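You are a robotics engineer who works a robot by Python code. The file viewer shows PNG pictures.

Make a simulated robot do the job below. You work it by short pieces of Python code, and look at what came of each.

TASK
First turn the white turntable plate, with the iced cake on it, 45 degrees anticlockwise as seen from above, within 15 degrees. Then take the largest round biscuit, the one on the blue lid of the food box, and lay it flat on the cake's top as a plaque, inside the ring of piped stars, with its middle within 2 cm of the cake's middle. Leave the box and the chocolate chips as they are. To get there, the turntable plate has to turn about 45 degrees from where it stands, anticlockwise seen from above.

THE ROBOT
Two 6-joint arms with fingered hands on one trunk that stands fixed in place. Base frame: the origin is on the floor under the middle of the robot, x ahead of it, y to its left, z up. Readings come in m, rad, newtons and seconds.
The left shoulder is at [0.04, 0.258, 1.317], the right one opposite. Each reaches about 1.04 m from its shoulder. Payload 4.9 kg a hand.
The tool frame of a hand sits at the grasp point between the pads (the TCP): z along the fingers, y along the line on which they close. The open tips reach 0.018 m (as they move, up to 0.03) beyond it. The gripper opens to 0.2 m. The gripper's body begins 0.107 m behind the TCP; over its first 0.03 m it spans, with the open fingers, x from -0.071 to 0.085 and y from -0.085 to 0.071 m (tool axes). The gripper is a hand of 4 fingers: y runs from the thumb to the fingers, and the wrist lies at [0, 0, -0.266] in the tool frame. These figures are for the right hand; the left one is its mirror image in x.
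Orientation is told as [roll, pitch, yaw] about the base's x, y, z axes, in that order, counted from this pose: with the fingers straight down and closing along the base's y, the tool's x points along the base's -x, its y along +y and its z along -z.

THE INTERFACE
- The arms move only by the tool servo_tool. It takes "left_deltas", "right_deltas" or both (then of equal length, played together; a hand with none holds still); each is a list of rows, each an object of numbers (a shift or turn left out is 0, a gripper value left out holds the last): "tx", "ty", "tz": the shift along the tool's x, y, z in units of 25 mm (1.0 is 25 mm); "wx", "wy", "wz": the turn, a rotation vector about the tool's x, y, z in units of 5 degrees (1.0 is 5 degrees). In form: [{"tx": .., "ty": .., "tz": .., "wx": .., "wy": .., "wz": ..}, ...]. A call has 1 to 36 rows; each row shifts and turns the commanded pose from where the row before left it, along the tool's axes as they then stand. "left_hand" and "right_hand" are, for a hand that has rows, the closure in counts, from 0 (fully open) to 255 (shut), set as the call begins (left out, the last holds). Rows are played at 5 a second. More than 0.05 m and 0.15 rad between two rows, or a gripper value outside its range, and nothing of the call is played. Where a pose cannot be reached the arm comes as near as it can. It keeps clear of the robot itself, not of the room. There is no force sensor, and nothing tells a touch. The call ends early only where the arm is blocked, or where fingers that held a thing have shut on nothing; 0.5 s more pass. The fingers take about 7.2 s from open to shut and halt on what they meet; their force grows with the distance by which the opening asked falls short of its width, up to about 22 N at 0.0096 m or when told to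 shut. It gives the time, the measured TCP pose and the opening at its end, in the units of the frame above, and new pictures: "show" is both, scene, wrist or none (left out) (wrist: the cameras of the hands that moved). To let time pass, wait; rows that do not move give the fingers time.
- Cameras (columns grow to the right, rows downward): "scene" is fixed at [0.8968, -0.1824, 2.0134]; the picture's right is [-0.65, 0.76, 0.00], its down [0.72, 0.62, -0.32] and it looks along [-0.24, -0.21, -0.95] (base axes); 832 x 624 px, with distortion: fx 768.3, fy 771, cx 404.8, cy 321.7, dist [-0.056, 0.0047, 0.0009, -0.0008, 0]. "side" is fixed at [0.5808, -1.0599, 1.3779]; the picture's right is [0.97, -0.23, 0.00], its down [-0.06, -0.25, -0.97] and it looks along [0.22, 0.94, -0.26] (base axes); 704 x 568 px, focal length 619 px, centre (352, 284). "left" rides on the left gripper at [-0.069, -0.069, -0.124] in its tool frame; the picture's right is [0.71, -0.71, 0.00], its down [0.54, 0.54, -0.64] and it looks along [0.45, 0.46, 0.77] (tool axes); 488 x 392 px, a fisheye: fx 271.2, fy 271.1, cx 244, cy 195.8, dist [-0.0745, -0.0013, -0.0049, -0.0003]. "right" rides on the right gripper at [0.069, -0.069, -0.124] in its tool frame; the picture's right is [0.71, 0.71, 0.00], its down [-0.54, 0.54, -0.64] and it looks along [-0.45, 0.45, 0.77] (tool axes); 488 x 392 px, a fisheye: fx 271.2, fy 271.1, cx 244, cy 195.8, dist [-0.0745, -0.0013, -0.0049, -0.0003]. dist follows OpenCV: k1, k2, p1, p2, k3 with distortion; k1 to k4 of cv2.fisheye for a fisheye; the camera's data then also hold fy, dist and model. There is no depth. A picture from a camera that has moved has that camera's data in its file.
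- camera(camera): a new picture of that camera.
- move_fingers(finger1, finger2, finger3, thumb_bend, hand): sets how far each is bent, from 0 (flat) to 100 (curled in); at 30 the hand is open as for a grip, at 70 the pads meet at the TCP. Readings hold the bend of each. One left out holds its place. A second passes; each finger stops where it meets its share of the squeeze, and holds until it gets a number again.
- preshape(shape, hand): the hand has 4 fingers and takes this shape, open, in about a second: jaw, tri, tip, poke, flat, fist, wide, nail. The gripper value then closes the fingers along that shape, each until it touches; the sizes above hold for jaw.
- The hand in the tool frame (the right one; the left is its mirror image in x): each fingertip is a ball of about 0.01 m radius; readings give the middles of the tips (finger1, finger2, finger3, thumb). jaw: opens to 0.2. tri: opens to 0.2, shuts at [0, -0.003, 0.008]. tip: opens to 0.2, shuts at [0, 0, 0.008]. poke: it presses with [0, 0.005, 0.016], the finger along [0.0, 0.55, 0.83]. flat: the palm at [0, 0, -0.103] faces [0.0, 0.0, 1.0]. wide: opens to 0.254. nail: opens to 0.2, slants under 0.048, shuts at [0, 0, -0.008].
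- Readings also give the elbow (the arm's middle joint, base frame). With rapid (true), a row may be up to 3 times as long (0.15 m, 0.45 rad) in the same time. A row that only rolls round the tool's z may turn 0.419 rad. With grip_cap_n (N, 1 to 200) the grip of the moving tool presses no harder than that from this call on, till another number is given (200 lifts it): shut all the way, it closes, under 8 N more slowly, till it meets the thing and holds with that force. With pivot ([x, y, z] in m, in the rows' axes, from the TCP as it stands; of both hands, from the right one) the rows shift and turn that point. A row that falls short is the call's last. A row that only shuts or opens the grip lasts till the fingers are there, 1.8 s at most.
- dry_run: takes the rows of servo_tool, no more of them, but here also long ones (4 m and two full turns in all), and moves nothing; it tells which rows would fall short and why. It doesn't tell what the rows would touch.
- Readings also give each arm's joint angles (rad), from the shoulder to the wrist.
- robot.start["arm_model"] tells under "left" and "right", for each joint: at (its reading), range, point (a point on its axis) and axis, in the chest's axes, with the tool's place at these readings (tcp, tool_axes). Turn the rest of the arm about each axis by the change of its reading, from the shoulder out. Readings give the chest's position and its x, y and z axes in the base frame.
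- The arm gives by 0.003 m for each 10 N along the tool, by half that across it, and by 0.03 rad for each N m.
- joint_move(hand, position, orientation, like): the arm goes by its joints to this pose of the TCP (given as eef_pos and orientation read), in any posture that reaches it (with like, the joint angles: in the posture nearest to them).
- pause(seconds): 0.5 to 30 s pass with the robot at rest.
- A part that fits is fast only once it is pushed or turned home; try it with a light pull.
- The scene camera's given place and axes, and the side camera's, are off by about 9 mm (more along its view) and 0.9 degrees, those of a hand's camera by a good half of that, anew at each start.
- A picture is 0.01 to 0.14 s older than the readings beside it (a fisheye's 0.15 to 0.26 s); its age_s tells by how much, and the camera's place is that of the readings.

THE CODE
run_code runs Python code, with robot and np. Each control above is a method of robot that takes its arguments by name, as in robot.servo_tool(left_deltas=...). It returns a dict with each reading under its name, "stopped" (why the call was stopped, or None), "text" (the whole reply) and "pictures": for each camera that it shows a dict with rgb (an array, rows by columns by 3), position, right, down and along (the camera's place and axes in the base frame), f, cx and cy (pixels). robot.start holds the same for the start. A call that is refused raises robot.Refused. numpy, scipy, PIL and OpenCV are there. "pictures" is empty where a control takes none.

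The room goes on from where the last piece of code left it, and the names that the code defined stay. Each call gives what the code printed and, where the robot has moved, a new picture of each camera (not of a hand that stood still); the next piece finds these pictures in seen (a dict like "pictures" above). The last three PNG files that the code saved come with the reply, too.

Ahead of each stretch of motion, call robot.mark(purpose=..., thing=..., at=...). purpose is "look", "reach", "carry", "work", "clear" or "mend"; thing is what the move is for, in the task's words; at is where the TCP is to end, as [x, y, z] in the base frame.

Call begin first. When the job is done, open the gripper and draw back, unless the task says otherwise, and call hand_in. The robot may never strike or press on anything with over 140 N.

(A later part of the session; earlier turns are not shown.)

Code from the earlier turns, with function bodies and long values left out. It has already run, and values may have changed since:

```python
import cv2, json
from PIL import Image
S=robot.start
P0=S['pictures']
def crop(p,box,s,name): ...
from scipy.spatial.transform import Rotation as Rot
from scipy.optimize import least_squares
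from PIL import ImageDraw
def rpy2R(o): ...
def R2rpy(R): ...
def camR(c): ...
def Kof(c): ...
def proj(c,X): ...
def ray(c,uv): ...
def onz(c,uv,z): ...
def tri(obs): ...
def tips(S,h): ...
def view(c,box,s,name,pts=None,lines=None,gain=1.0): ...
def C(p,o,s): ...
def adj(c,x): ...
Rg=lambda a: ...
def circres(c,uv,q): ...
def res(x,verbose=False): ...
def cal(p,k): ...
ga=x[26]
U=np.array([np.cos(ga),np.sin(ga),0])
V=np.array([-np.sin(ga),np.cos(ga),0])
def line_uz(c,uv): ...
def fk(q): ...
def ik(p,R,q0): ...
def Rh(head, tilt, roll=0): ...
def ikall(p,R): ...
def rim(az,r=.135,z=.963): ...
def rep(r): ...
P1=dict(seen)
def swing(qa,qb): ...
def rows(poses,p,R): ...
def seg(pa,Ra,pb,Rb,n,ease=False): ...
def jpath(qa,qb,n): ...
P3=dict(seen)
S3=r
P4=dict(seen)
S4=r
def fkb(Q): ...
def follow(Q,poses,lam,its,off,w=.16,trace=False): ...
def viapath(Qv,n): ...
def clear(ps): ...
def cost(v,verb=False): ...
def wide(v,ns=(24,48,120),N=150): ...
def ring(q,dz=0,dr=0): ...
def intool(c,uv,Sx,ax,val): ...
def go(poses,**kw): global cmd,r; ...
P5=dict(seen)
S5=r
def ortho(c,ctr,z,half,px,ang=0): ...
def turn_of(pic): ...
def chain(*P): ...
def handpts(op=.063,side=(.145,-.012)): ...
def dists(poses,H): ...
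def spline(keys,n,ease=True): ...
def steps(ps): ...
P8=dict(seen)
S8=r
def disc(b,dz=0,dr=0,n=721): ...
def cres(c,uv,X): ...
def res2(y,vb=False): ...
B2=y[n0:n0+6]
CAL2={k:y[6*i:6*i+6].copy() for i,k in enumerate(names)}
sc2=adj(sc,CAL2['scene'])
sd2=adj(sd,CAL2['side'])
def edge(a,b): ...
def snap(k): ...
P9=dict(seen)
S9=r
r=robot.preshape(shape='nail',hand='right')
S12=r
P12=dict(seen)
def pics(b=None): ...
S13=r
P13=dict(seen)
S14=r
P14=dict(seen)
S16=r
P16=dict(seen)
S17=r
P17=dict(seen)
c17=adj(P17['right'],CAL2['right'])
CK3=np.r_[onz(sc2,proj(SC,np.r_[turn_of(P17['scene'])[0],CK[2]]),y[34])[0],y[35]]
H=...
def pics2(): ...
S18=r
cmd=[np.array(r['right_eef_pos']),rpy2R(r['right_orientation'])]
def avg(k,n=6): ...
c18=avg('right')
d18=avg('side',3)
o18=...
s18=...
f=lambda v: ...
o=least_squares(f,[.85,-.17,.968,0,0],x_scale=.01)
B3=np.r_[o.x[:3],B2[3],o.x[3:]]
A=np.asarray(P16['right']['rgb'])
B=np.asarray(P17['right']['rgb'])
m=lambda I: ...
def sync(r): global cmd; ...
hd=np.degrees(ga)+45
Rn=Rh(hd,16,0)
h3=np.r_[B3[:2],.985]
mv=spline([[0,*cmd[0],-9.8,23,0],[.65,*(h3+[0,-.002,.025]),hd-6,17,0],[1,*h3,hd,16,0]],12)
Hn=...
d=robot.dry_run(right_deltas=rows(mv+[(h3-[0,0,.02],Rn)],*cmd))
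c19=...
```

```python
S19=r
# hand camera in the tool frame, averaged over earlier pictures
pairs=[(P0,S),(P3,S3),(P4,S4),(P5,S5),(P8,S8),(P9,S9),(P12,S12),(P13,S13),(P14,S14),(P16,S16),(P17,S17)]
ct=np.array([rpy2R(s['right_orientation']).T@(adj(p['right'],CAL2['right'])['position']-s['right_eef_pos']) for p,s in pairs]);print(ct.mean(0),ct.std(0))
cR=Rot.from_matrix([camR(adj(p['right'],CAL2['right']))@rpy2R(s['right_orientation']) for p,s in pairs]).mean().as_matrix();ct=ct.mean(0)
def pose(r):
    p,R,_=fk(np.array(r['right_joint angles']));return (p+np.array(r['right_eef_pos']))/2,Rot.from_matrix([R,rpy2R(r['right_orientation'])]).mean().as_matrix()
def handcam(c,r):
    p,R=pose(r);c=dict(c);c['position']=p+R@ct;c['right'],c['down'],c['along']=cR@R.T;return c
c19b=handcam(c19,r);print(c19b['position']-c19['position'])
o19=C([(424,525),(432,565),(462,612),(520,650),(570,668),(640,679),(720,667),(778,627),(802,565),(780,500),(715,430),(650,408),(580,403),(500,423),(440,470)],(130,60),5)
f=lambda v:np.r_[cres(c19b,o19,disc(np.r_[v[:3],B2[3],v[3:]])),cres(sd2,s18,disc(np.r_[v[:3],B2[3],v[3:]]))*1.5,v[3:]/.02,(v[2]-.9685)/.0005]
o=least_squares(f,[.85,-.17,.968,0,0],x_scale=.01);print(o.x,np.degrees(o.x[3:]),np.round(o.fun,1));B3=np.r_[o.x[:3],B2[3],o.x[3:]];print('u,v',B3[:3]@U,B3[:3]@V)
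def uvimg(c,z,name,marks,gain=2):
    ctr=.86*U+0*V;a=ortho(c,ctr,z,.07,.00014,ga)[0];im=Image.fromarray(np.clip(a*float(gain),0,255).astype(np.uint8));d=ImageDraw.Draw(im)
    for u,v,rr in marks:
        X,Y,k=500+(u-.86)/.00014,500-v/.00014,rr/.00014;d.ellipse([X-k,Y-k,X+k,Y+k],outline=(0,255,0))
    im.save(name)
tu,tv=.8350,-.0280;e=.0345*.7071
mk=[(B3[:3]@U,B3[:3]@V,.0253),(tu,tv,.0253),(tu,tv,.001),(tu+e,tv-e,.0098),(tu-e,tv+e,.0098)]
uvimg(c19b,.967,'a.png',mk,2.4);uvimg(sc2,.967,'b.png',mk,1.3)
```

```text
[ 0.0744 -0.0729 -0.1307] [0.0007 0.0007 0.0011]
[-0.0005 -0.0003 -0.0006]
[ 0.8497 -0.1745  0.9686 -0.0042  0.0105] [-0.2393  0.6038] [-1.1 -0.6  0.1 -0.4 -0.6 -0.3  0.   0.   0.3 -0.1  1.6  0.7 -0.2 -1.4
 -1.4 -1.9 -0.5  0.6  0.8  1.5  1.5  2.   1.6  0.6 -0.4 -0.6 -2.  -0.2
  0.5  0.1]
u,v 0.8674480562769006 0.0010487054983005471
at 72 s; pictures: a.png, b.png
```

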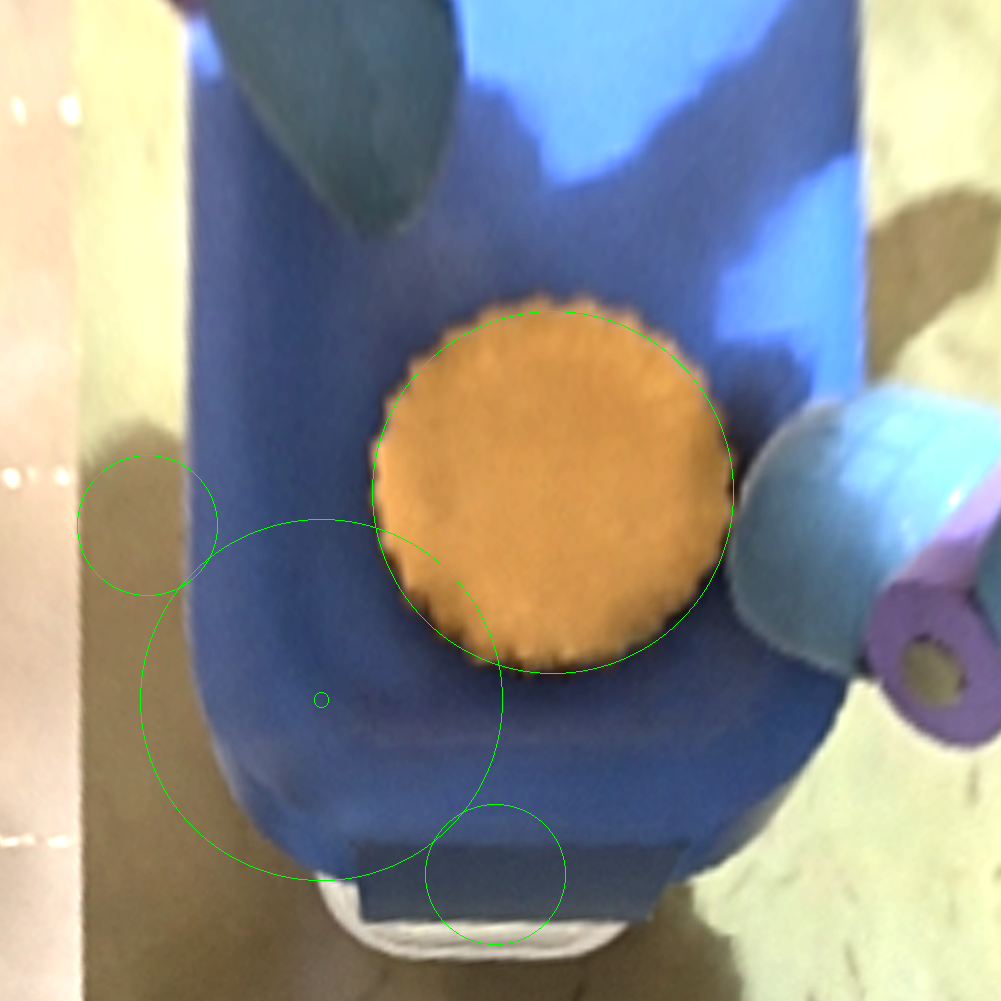

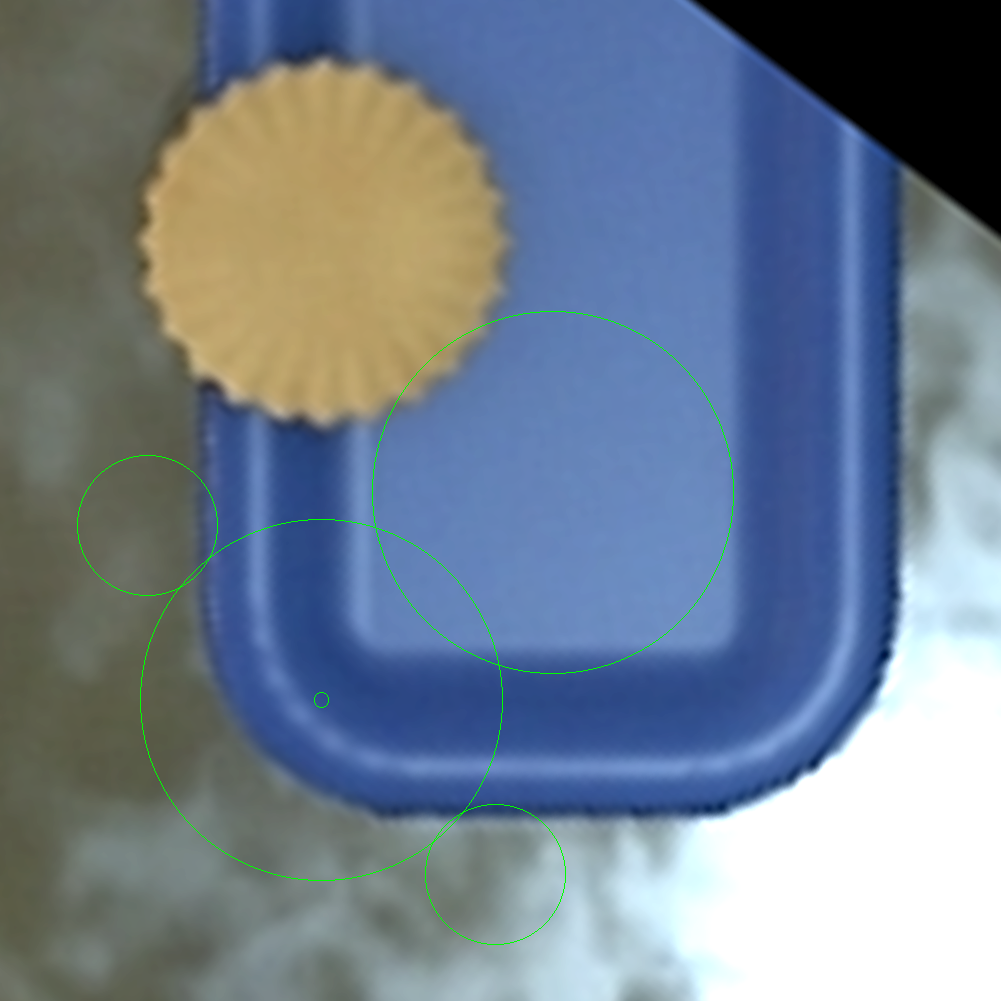

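```python
D=(U+V)/np.sqrt(2)
bc=.8685*U+.0012*V;B3=np.r_[bc[:2],.9686,B2[3],0,0]
g7=bc+.0008*D+np.array([.0003,0,.9686])
robot.mark(purpose='mend',thing='largest round biscuit',at=g7.tolist())
go(seg(*cmd,g7,Rn,5,True));print('pose',pose(r)[0]-cmd[0]);S20=r
c=handcam(snap('right'),r);view(c,(150,100,340,270),6,'c.png',proj(c,tips(r,'right')),[proj(c,disc(B3))],gain=1.8)
ez=pose(r)[0][2]-cmd[0][2]
if .0015<ez<.0048:
    g8=g7+np.array([0,0,-.0026])
    go([(g8,Rn)]*7,right_hand=215,grip_cap_n=3);print('pose',pose(r)[0]-cmd[0]);S21=r
def pics(b):
    c=handcam(snap('right'),r);view(c,(150,100,340,270),6,'a.png',proj(c,tips(r,'right')),[proj(c,disc(b))],gain=1.8)
    c=snap('side');view(c,(320,335,440,445),9,'b.png',proj(c,tips(r,'right')),gain=1.8)
pics(B3)
```

```text
None t 73.7 pos [0.853, -0.1753, 0.9728] ori [-0.007, -0.285, 0.588] w 0.0536 bend [0.0, 62.0, 0.0, 54.0] 
 tips [[0.1458, -0.0007, -0.0133], [-0.0001, 0.0371, -0.0033], [-0.1459, 0.0005, -0.0135], [0.0009, -0.0349, -0.0059]] 
 q [1.143, -0.061, 0.0, 0.597, 0.675, -1.801, -1.536]
[[ 0.7338 -0.2555  0.9446]
 [ 0.8318 -0.1448  0.9757]
 [ 0.966  -0.0992  1.0268]
 [ 0.8702 -0.2057  0.9784]]
 off by [ 0.0013 -0.0012  0.0042] [-0.0024 -0.0085  0.0044]
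pose [ 0.0011 -0.0009  0.0039]
None t 75.3 pos [0.8535, -0.1743, 0.9689] ori [-0.007, -0.285, 0.588] w 0.0438 bend [15.0, 67.0, 11.0, 56.0] 
 tips [[0.1317, 0.0002, -0.0019], [0.0004, 0.0307, -0.0074], [-0.1362, -0.0002, -0.0052], [-0.0001, -0.0311, -0.0077]] 
 q [1.148, -0.059, 0.0, 0.581, 0.67, -1.787, -1.545]
[[ 0.7478 -0.2445  0.9337]
 [ 0.8344 -0.15    0.9757]
 [ 0.9611 -0.1027  1.0122]
 [ 0.8689 -0.2013  0.9765]]
 off by [ 0.0018 -0.0002  0.0029] [-0.0024 -0.0085  0.0044]
pose [ 0.0018 -0.001   0.0033]
at 75 s; pictures: scene, right, side, c.png, a.png, b.png
```

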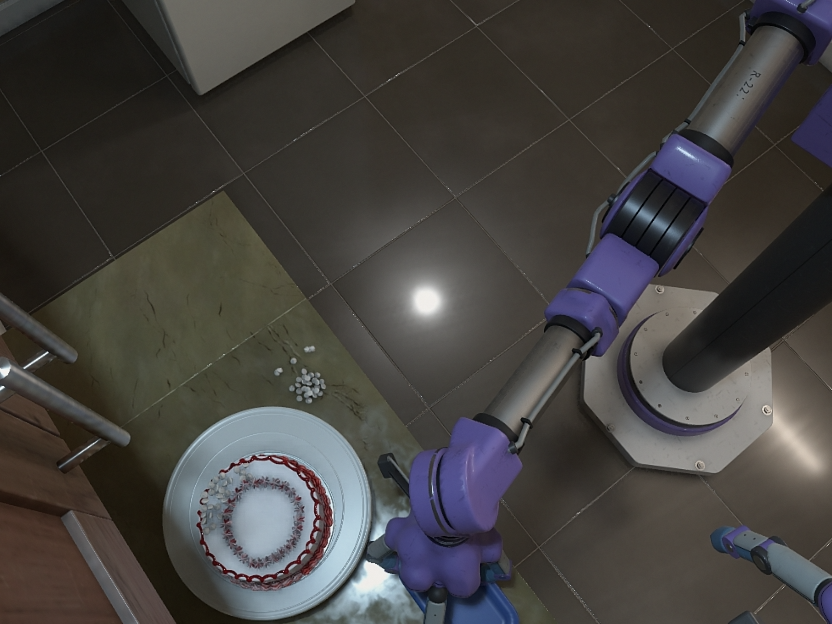

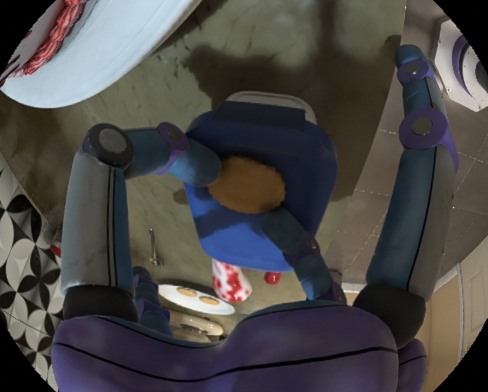

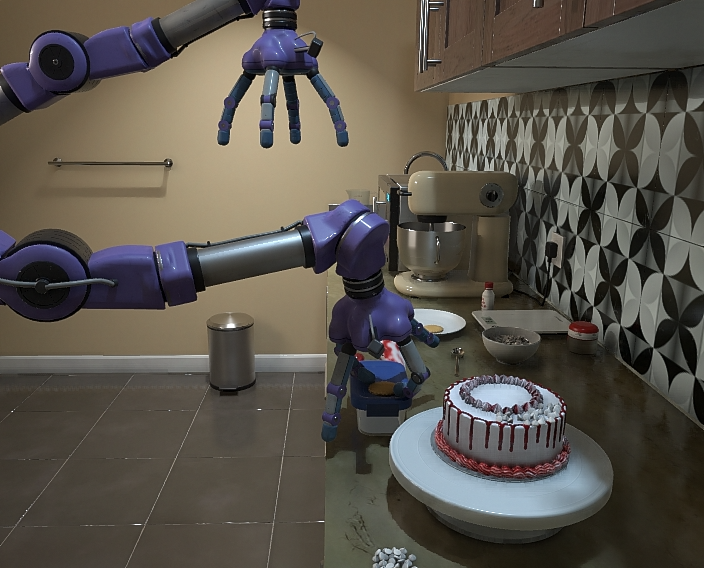

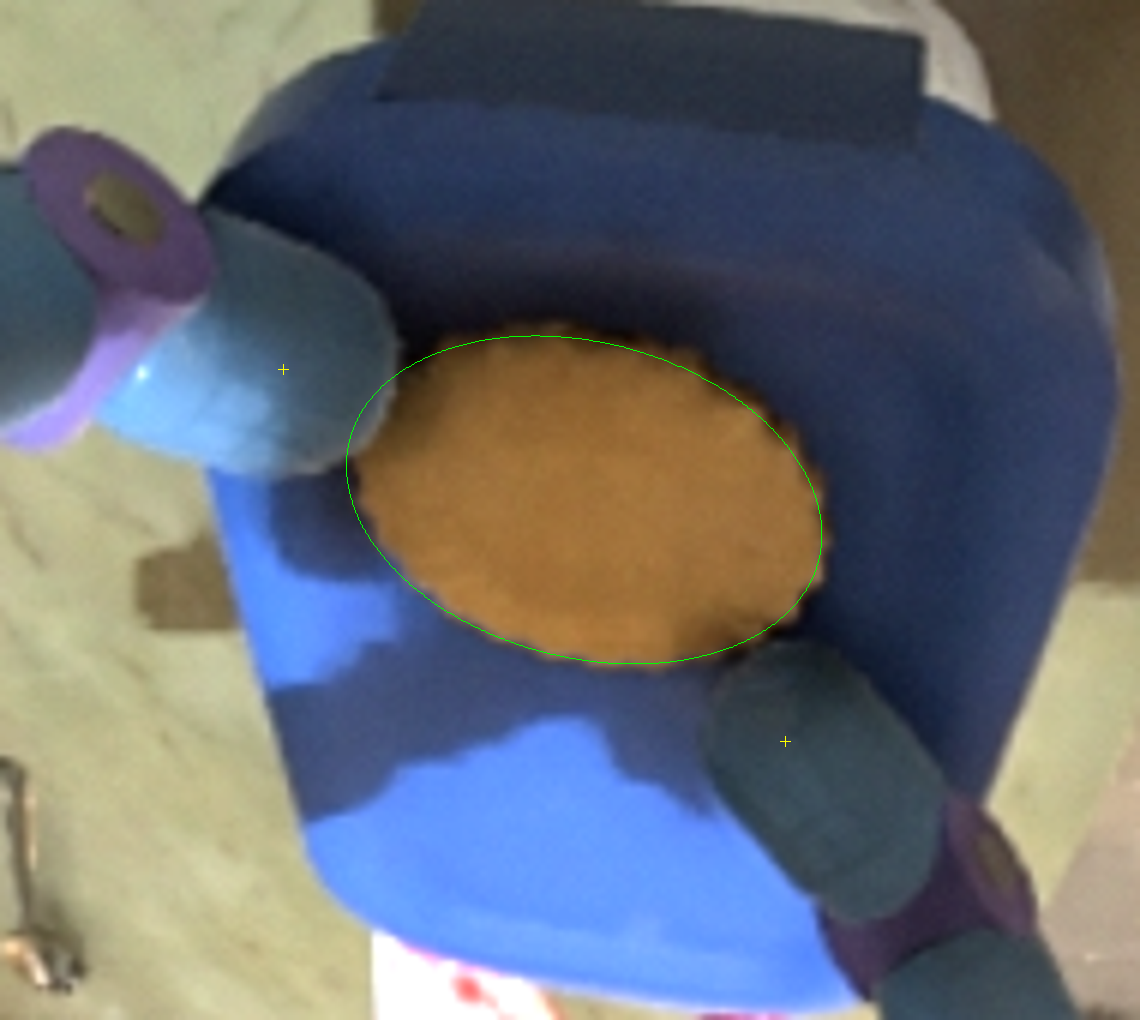

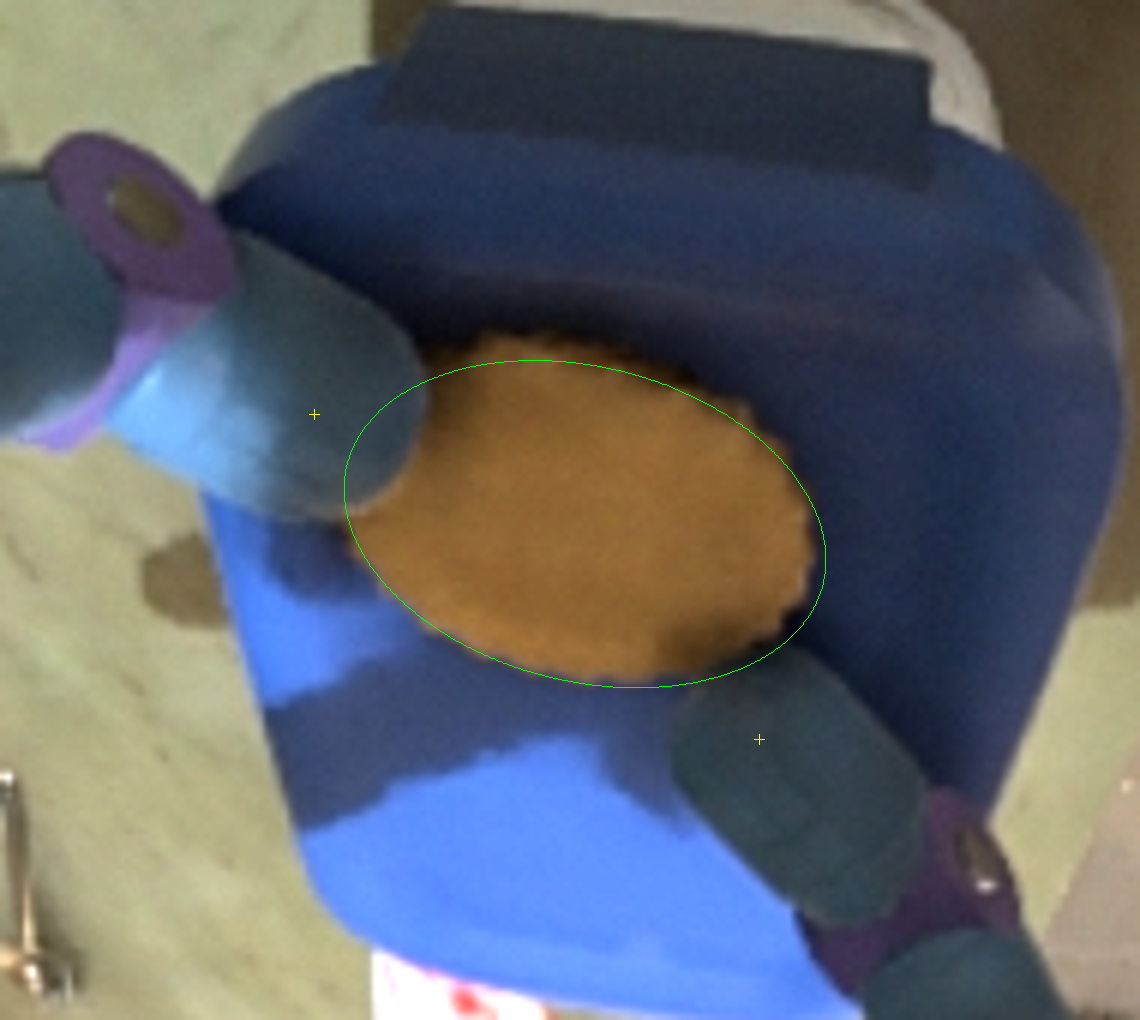

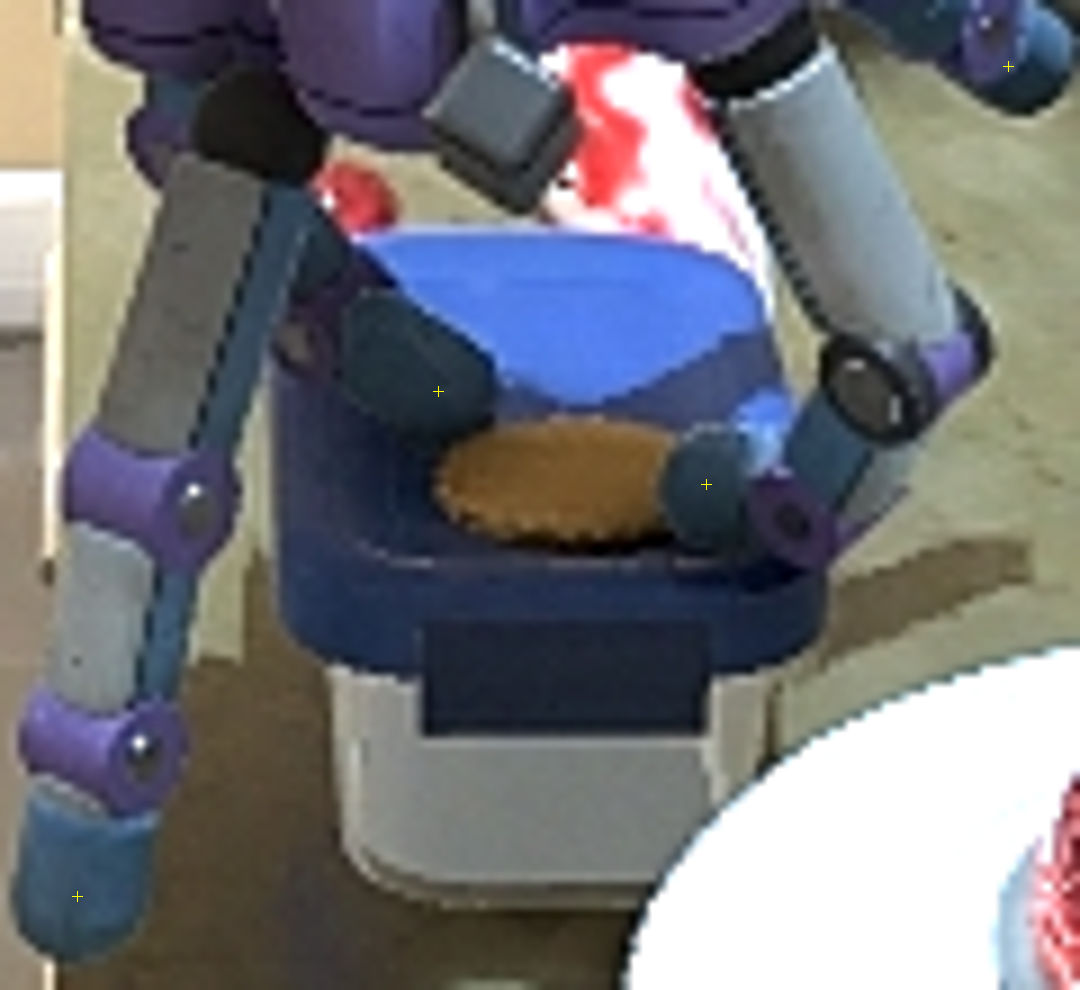

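```python
P21=dict(seen)
l1=np.r_[g8[:2],.9757]
tc=.834*U-.0288*V;t1=np.r_[tc[:2]+[.002,.0006],.9757];t2=np.r_[t1[:2],.9730]
shift=seg(l1,Rn,t1,Rn,6,True)+[(t2,Rn)]
print(robot.dry_run(right_deltas=rows([(l1,Rn)]+shift,*cmd))['text'])
robot.mark(purpose='mend',thing='largest round biscuit',at=t2.tolist())
go(seg(*cmd,l1,Rn,3),show='wrist');P22=dict(r['pictures']);S22=r
if r['stopped'] is None and r['right_gripper_width']>.0415:
    go(shift)
if r['stopped']: sync(r)
c=handcam(P22['right'],S22);view(c,(150,100,340,270),6,'c.png',proj(c,tips(S22,'right')),[proj(c,disc(B3))],gain=1.8)
pics(np.r_[tc[:2],.9722,B2[3],0,0])
```

```text
every row is in reach
right fingertips at the last pose, as now bent (base frame): [[0.707, -0.266, 0.939], [0.794, -0.172, 0.981], [0.921, -0.125, 1.015], [0.828, -0.223, 0.981]]
None t 76.3 pos [0.8512, -0.1754, 0.9757] ori [0.0, -0.28, 0.584] w 0.0423 bend [15.0, 66.0, 11.0, 57.0] 
 tips [[0.1317, 0.0002, -0.0019], [-0.0004, 0.0317, -0.0074], [-0.1362, -0.0002, -0.0052], [-0.0001, -0.0303, -0.0091]] 
 q [1.147, -0.059, 0.0, 0.6, 0.688, -1.817, -1.529]
[[ 0.7451 -0.2453  0.9411]
 [ 0.8323 -0.1499  0.9829]
 [ 0.9593 -0.1042  1.0183]
 [ 0.8659 -0.202   0.9845]]
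 off by [-0.0005 -0.0013  0.    ] [ 0.0004 -0.0006  0.0024]
None t 78.0 pos [0.8127, -0.1964, 0.9733] ori [0.0, -0.282, 0.584] w 0.0426 bend [15.0, 66.0, 11.0, 57.0] 
 tips [[0.1317, 0.0002, -0.0019], [-0.0004, 0.0317, -0.0074], [-0.1362, -0.0002, -0.0052], [-0.0001, -0.0303, -0.0091]] 
 q [0.962, -0.033, 0.0, 0.941, 0.815, -2.042, -1.419]
[[ 0.7066 -0.2663  0.9385]
 [ 0.7938 -0.1709  0.9805]
 [ 0.9207 -0.1252  1.0162]
 [ 0.8274 -0.223   0.9821]]
 off by [-0.0002 -0.      0.0003] [ 0.0015 -0.0023  0.0024]
at 78 s; pictures: scene, right, side, c.png, a.png, b.png
```

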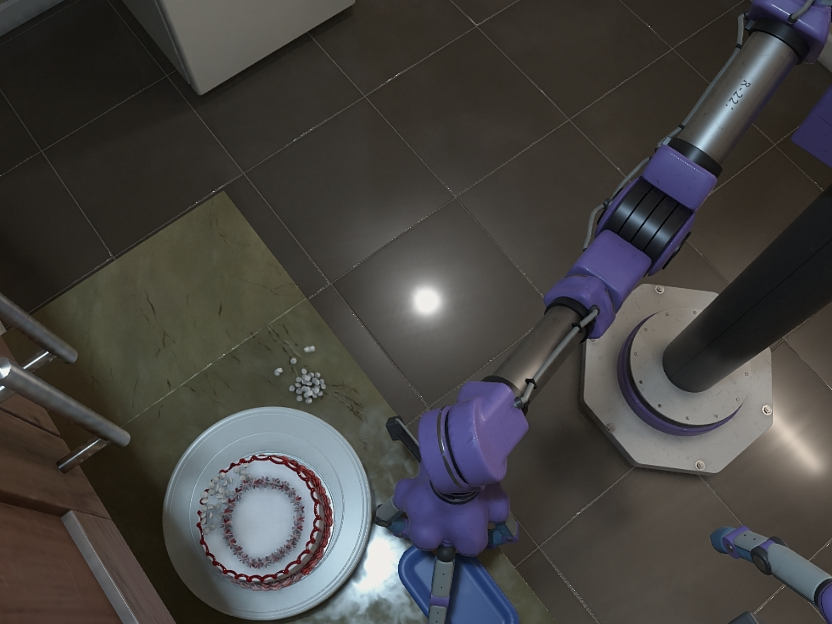

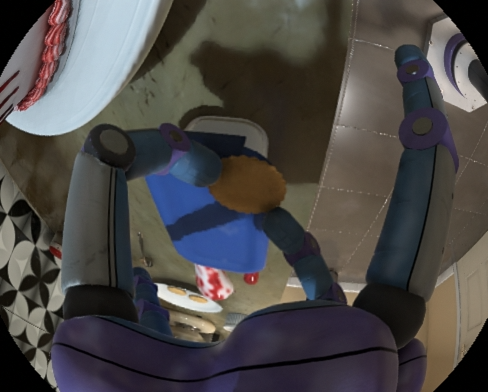

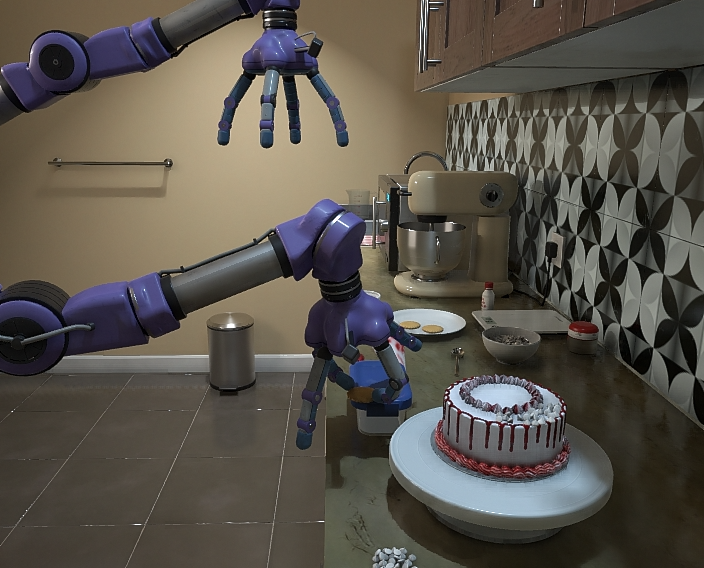

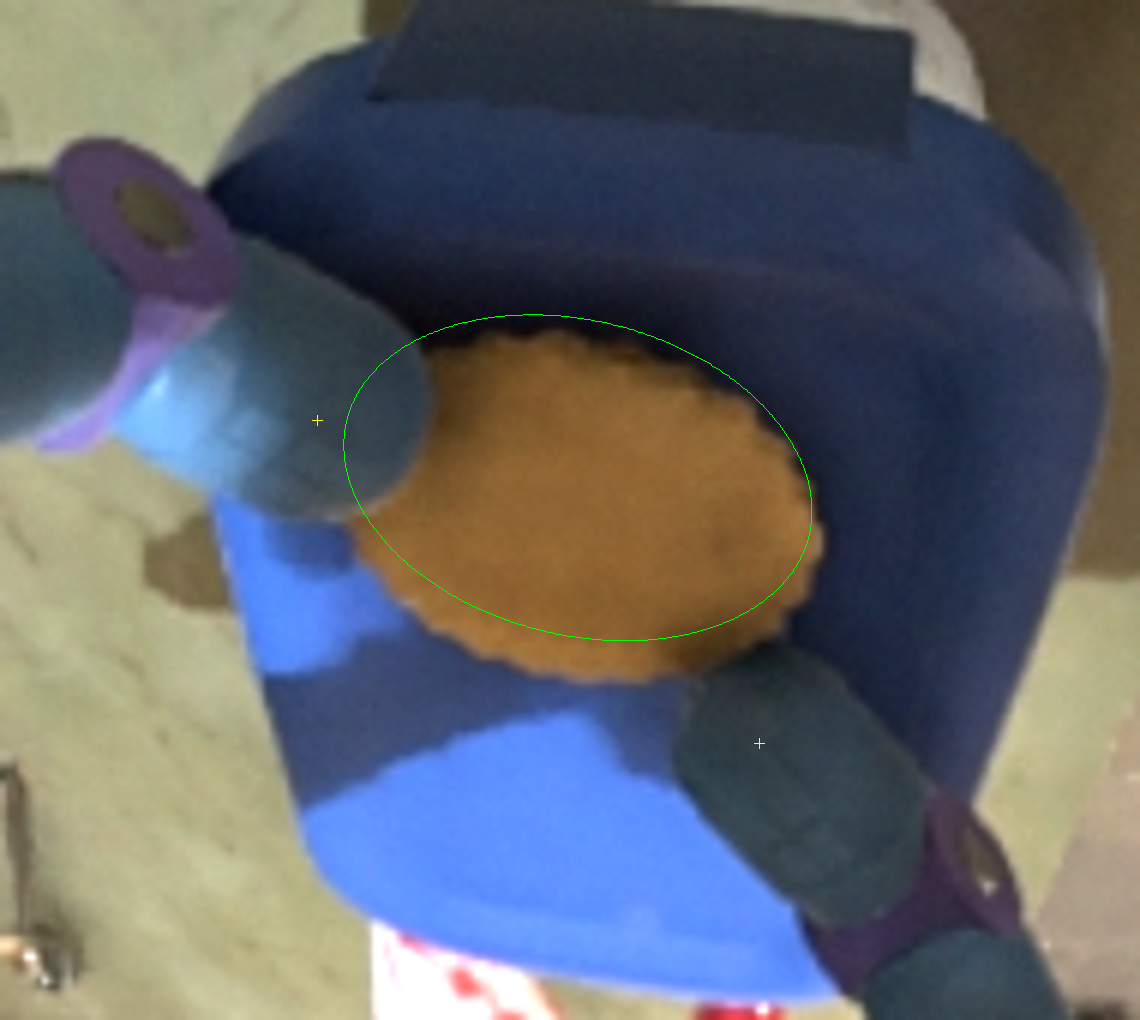

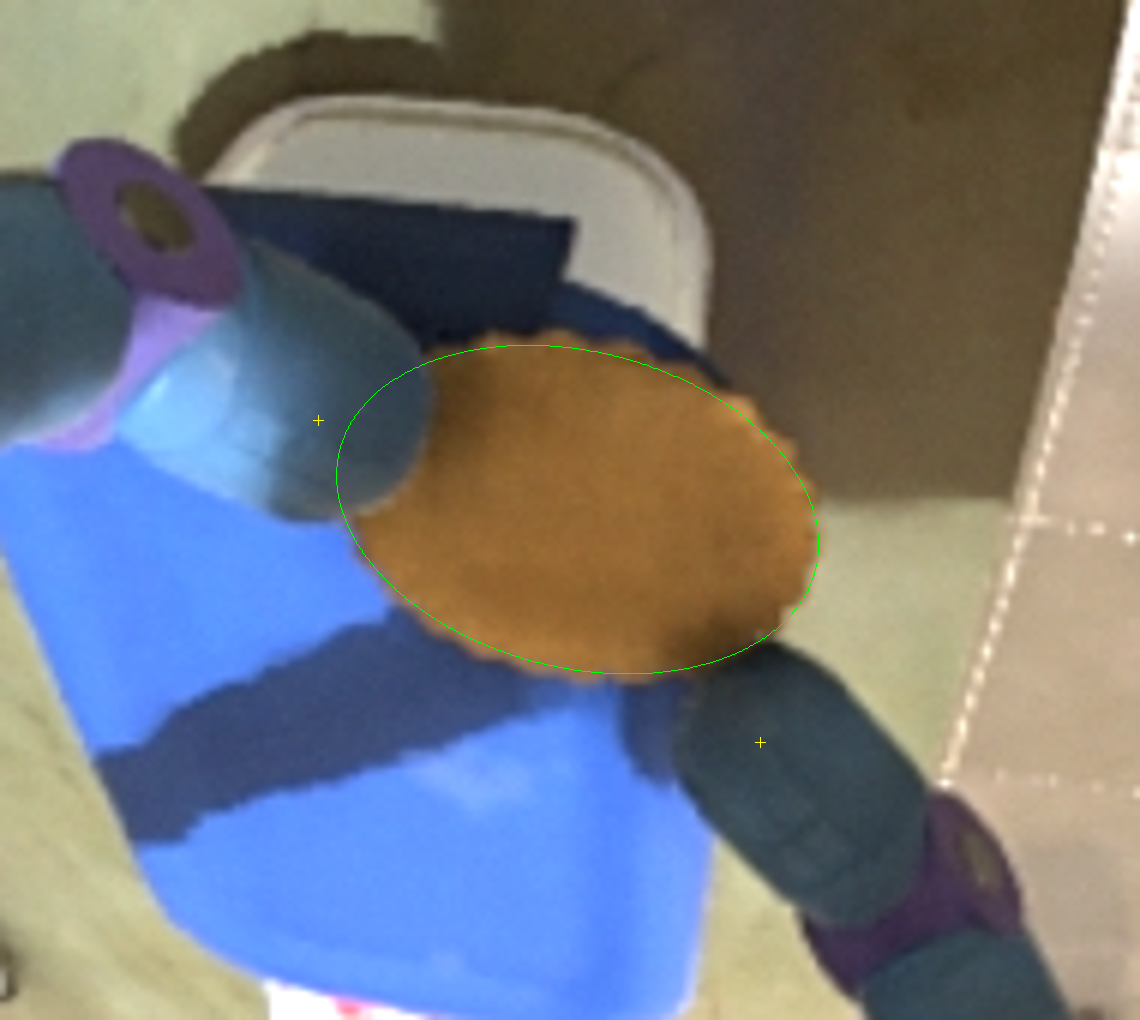

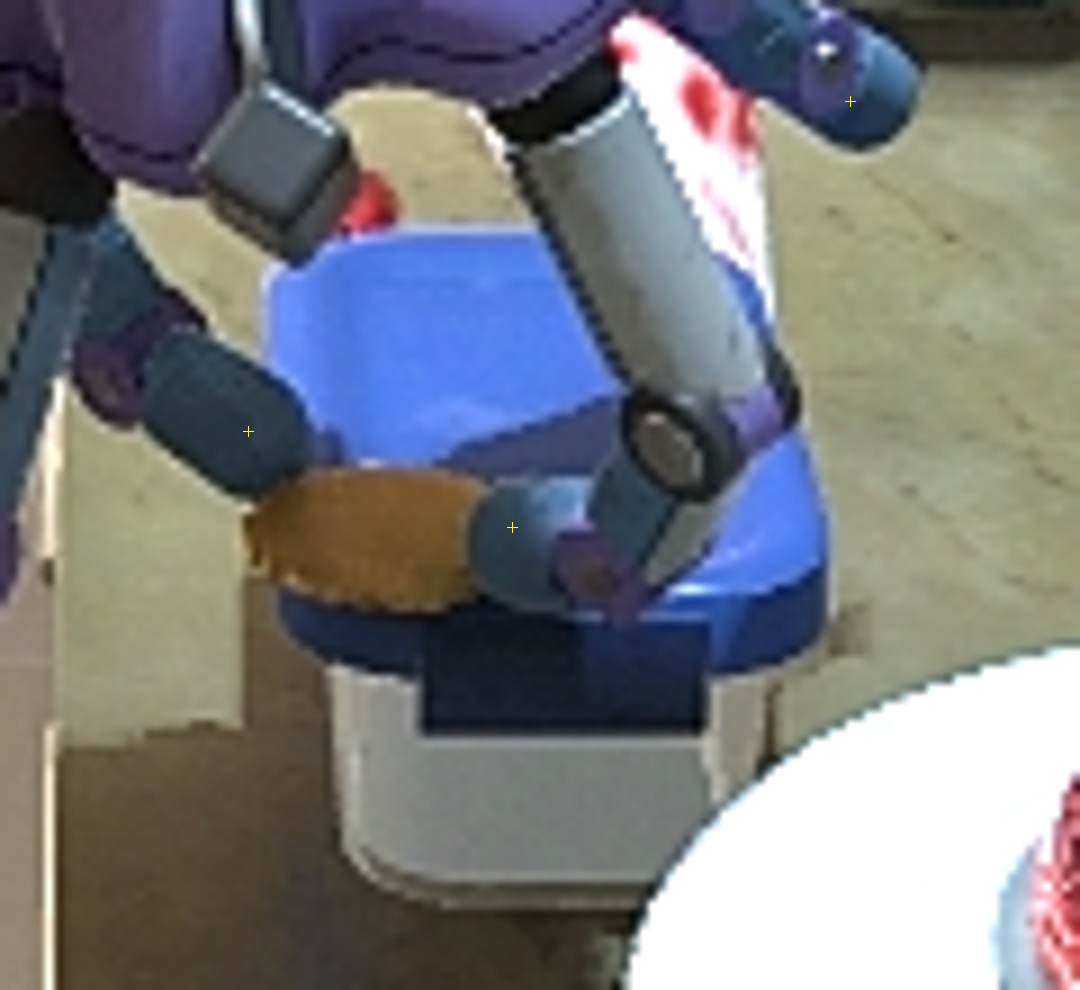

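```python
P23=dict(seen);S23=r
def outline(c):
    I=np.asarray(c['rgb']).astype(np.float32);m=(I[...,0]-I[...,2])/(I[...,0]+I[...,2]+10)
    out=[]
    for a in np.radians(list(range(-110,31,10))+list(range(75,166,10))):
        rr=np.arange(15,50,.1);v=cv2.remap(m,(246.5+rr*np.cos(a)).astype(np.float32)[None],(184.5+rr*np.sin(a)).astype(np.float32)[None],cv2.INTER_LINEAR)[0]
        out.append(rr[np.argmax(v<.3)])
    return np.array(out)
a0_=outline(P22['right']);A1=avg('right',4);a1_=outline(A1);print(np.round(a1_-a0_,1))
r=robot.pause(seconds=6);rep(r)
A2=avg('right',4);a2_=outline(A2);print(np.round(a2_-a1_,1))
cr=lambda c:cv2.resize(np.clip(np.asarray(c['rgb'])[135:245,180:315]*1.8,0,255).astype(np.uint8),None,fx=4.5,fy=4.5,interpolation=cv2.INTER_CUBIC)
Image.fromarray(np.vstack([np.hstack([cr(A1),cr(A2)]),np.hstack([np.clip(128+3*(cr(A2).astype(int)-cr(A1)),0,255).astype(np.uint8),np.clip(128+3*(cr(A1).astype(int)-cr(P22['right'])),0,255).astype(np.uint8)])])).save('a.png')
view(avg('side',5),(335,370,405,420),16,'b.png',gain=2.2)
```

```text
[-0.7 -0.1 -0.1 -0.8 -0.5  0.1  0.2  1.6  2.4  2.8  1.8  0.7  0.3  0.7
  1.   0.2  0.  -0.1 -0.1  0.   0.2  0.   0.1  0.1 -0.1]
None t 84.0 pos [0.8129, -0.1961, 0.9733] ori [0.0, -0.282, 0.584] w 0.0426 bend [15.0, 66.0, 11.0, 57.0] 
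 tips [[0.1317, 0.0002, -0.0019], [-0.0004, 0.0317, -0.0074], [-0.1362, -0.0002, -0.0052], [-0.0001, -0.0303, -0.0091]] 
 q [0.962, -0.033, 0.0, 0.939, 0.813, -2.042, -1.419]
[[ 0.7068 -0.266   0.9385]
 [ 0.794  -0.1706  0.9805]
 [ 0.9209 -0.1249  1.0162]
 [ 0.8276 -0.2227  0.9821]]
[-0.3 -0.5 -0.7 -0.5 -0.4 -0.2 -0.7 -1.5 -0.8 -1.  -0.7  0.   0.   0.
 -0.1 -0.4 -0.1 -0.2 -0.2 -0.4 -0.4 -0.4 -0.4 -0.1 -0.5]
at 84 s; pictures: scene, side, a.png, b.png
```

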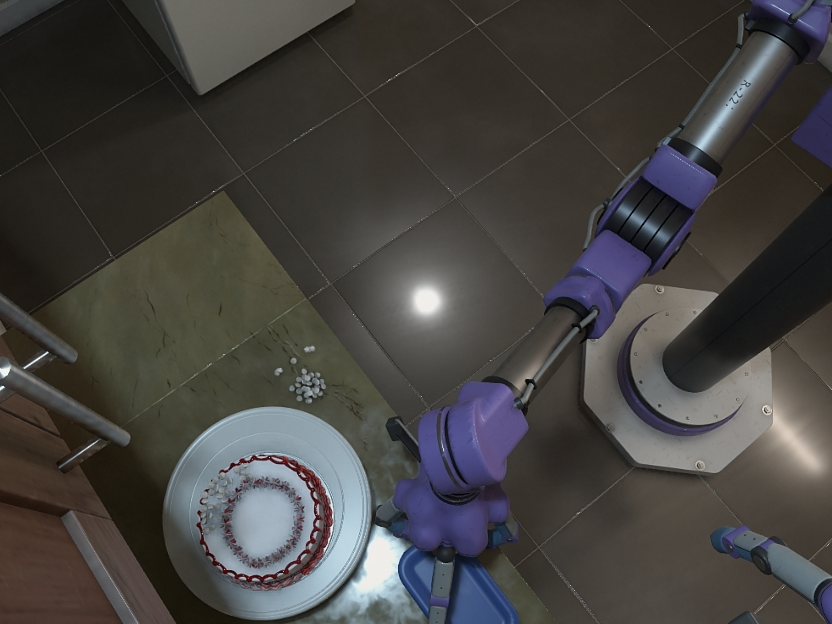

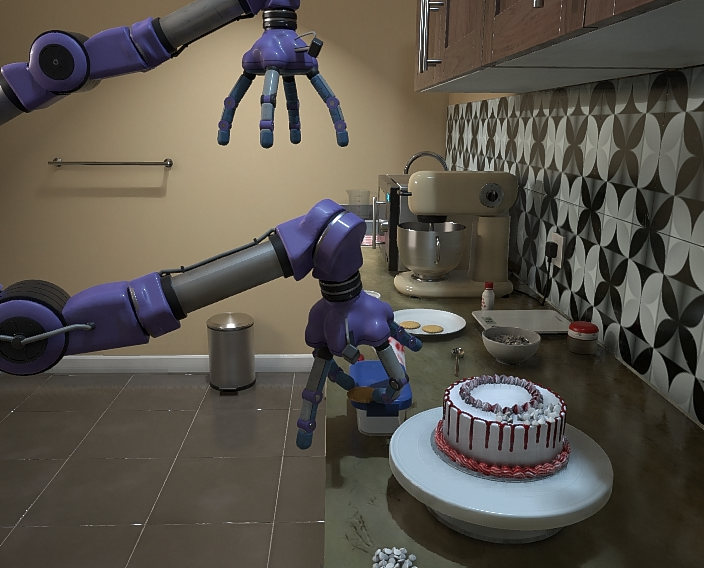

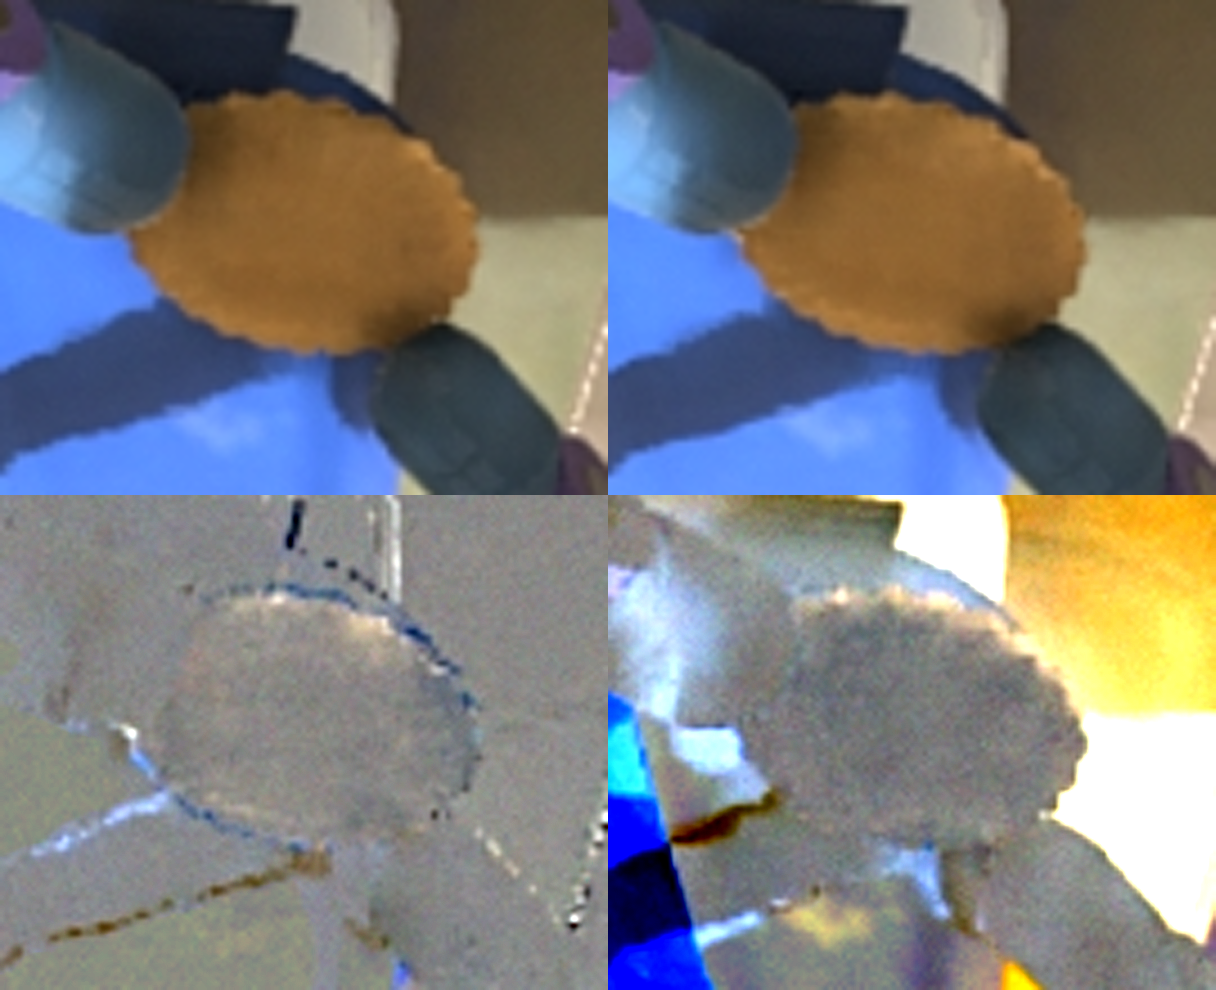

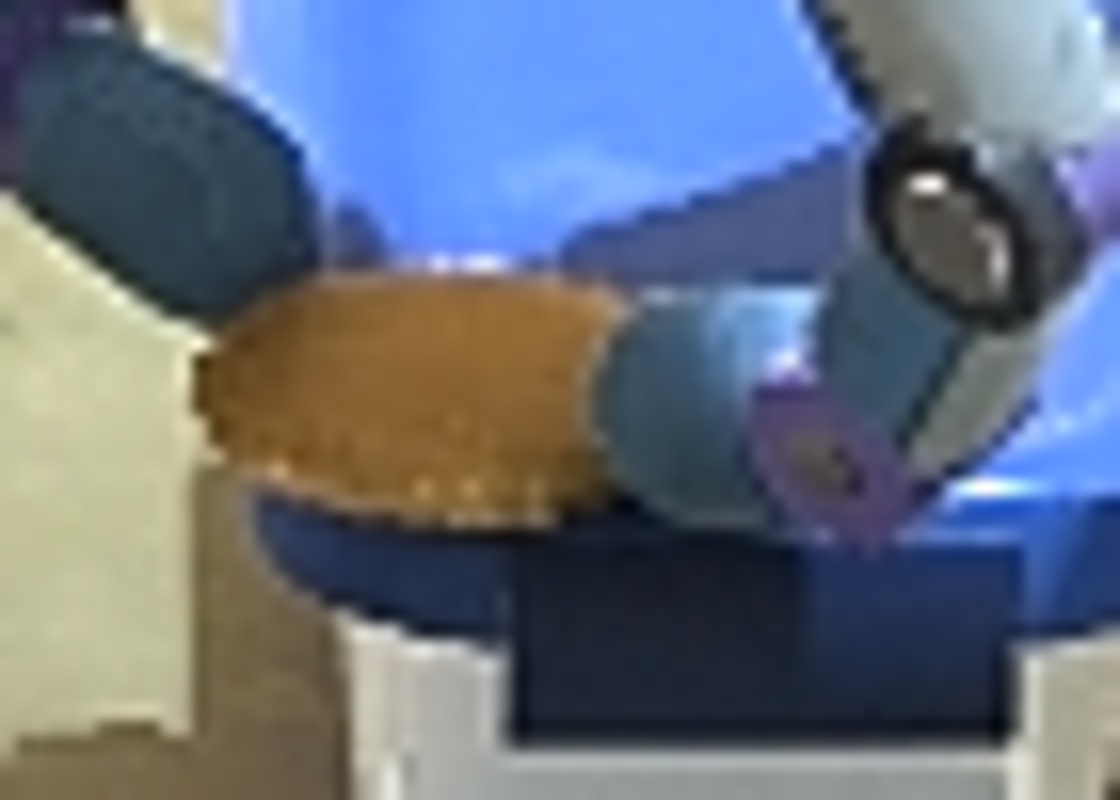

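```python
def inhand(c,r):
    c=handcam(c,r);p,R=pose(r);ang=np.radians(list(range(-110,31,10))+list(range(75,166,10)));rr=outline(c)
    uv=np.c_[246.5+rr*np.cos(ang),184.5+rr*np.sin(ang)];t=np.linspace(0,2*np.pi,361)
    def X(v,dz=0): return v[:3]+np.c_[.0253*np.cos(t),.0253*np.sin(t),dz+0*t]@Rot.from_rotvec([0,v[3],0]).as_matrix().T
    f=lambda v:np.r_[cres(c,uv[12:],p+X(v)@R.T),cres(c,uv[:12],p+X(v,.002)@R.T),(v[2]+.0005)/.0007]
    o=least_squares(f,[0,0,0,.28],x_scale=[.01,.01,.01,.3],loss='soft_l1');print('in hand',o.x[:3],np.degrees(o.x[3]),'rms',o.fun.std());return o.x,X(o.x,.0045)
v_,BT=inhand(A2,r);bt=v_[:3];p_,R_=pose(r);Z=(p_+BT@R_.T)[:,2];print('now',Z.min(),Z.max())
Rk=Rh(-8,33,0);gk=np.r_[CK3[:2]+[-.008,.003]-(Rk@bt)[:2],.9812-(Rk@np.array([.132,0,-.002]))[2]]
Z=(gk+BT@Rk.T)[:,2];print(gk,'gaps',Z.min()-1.0355,Z.mean()-1.0355,ik(gk,Rk,[1.2,.14,0,.6,.4,-1.35,-1.17]))
hk=gk+np.array([-.002,0,.012]);p0=cmd[0]
carry=spline([[0,*p0,hd,16,0],[.2,.822,-.204,1.015,28,18,0],[.52,.868,-.278,1.068,9,27,0],[.86,.933,-.372,1.074,-7,32.6,0],[1,*hk,-8,33,0]],27)
H=np.vstack([chain((0,s*.05,-.11),(0,s*.087,-.052),(0,s*.056,-.017),(0,s*.031,-.008)) for s in (1,-1)]+[chain((s*.05,0,-.11),(s*.10,0,-.058),(s*.132,0,-.002)) for s in (1,-1)]+[[(.069,-.069,-.124),(.085,-.085,-.145)],BT[::30]+[0,0,-.011]])
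print(steps(carry));print(dists(carry,H).T)
q=np.array(r['right_joint angles']);Qs=[]
for p,R in carry:q,e=ik(p,R,q);Qs.append(q[3])
d=robot.dry_run(right_deltas=rows(carry+[(gk,Rk)],*cmd));print(d['text'],min(Qs))
if 'every row is in reach' in d['text'] and dists(carry[3:],H).min()>.011 and min(Qs)>.3:
    robot.mark(purpose='carry',thing='largest round biscuit',at=hk.tolist())
    go(carry);print('pose',pose(r)[0]-cmd[0])
    if r['stopped']: sync(r)
    pics2()
```

```text
in hand [ 0.0025  0.0002 -0.0002] 18.45068751693689 rms 0.6940208067840157
now 0.9672912623457763 0.9693605559078418
[ 0.9463 -0.3835  1.0514] gaps 0.0039891509996510255 0.010327238205323663 (array([ 1.3454,  0.1387,  0.    ,  0.3251,  0.387 , -1.2919, -1.2019]), np.float64(3.154330161435188e-09))
(np.float64(0.01779209882225854), np.float64(0.05971398843672108))
[[0.033 0.037 0.041 0.046 0.051 0.056 0.061 0.066 0.071 0.075 0.08  0.084
  0.086 0.087 0.086 0.085 0.085 0.084 0.083 0.082 0.082 0.082 0.08  0.078
  0.075 0.072 0.07 ]
 [0.038 0.041 0.044 0.048 0.051 0.056 0.06  0.066 0.071 0.076 0.079 0.084
  0.083 0.074 0.064 0.053 0.042 0.033 0.027 0.024 0.024 0.024 0.022 0.02
  0.017 0.014 0.012]
 [0.062 0.062 0.061 0.06  0.06  0.06  0.061 0.061 0.06  0.058 0.053 0.048
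  0.044 0.041 0.035 0.031 0.028 0.026 0.025 0.026 0.026 0.026 0.024 0.022
  0.019 0.017 0.015]
 [0.004 0.01  0.016 0.023 0.03  0.037 0.045 0.053 0.061 0.07  0.078 0.086
  0.089 0.091 0.095 0.1   0.106 0.113 0.119 0.124 0.128 0.131 0.133 0.134
  0.135 0.135 0.135]]
every row is in reach
right fingertips at the last pose, as now bent (base frame): [[0.836, -0.368, 0.981], [0.947, -0.351, 1.058], [1.057, -0.399, 1.13], [0.938, -0.412, 1.058]] 0.39461497193337175
None t 89.8 pos [0.9445, -0.3828, 1.0642] ori [-0.006, -0.577, -0.134] w 0.0425 bend [15.0, 66.0, 11.0, 57.0] 
 tips [[0.1317, 0.0002, -0.0019], [-0.0004, 0.0317, -0.0074], [-0.1362, -0.0002, -0.0052], [-0.0001, -0.0303, -0.0091]] 
 q [1.325, 0.138, 0.0, 0.398, 0.405, -1.354, -1.178]
[[ 0.8341 -0.3677  0.9939]
 [ 0.9452 -0.3509  1.0705]
 [ 1.0548 -0.3978  1.1429]
 [ 0.9355 -0.4121  1.072 ]]
 off by [0.0002 0.0007 0.0008] [-0.0051 -0.0003  0.0024]
pose [0.0004 0.0006 0.0013]
at 90 s; pictures: scene, right, side, a.png, b.png, c.png
```

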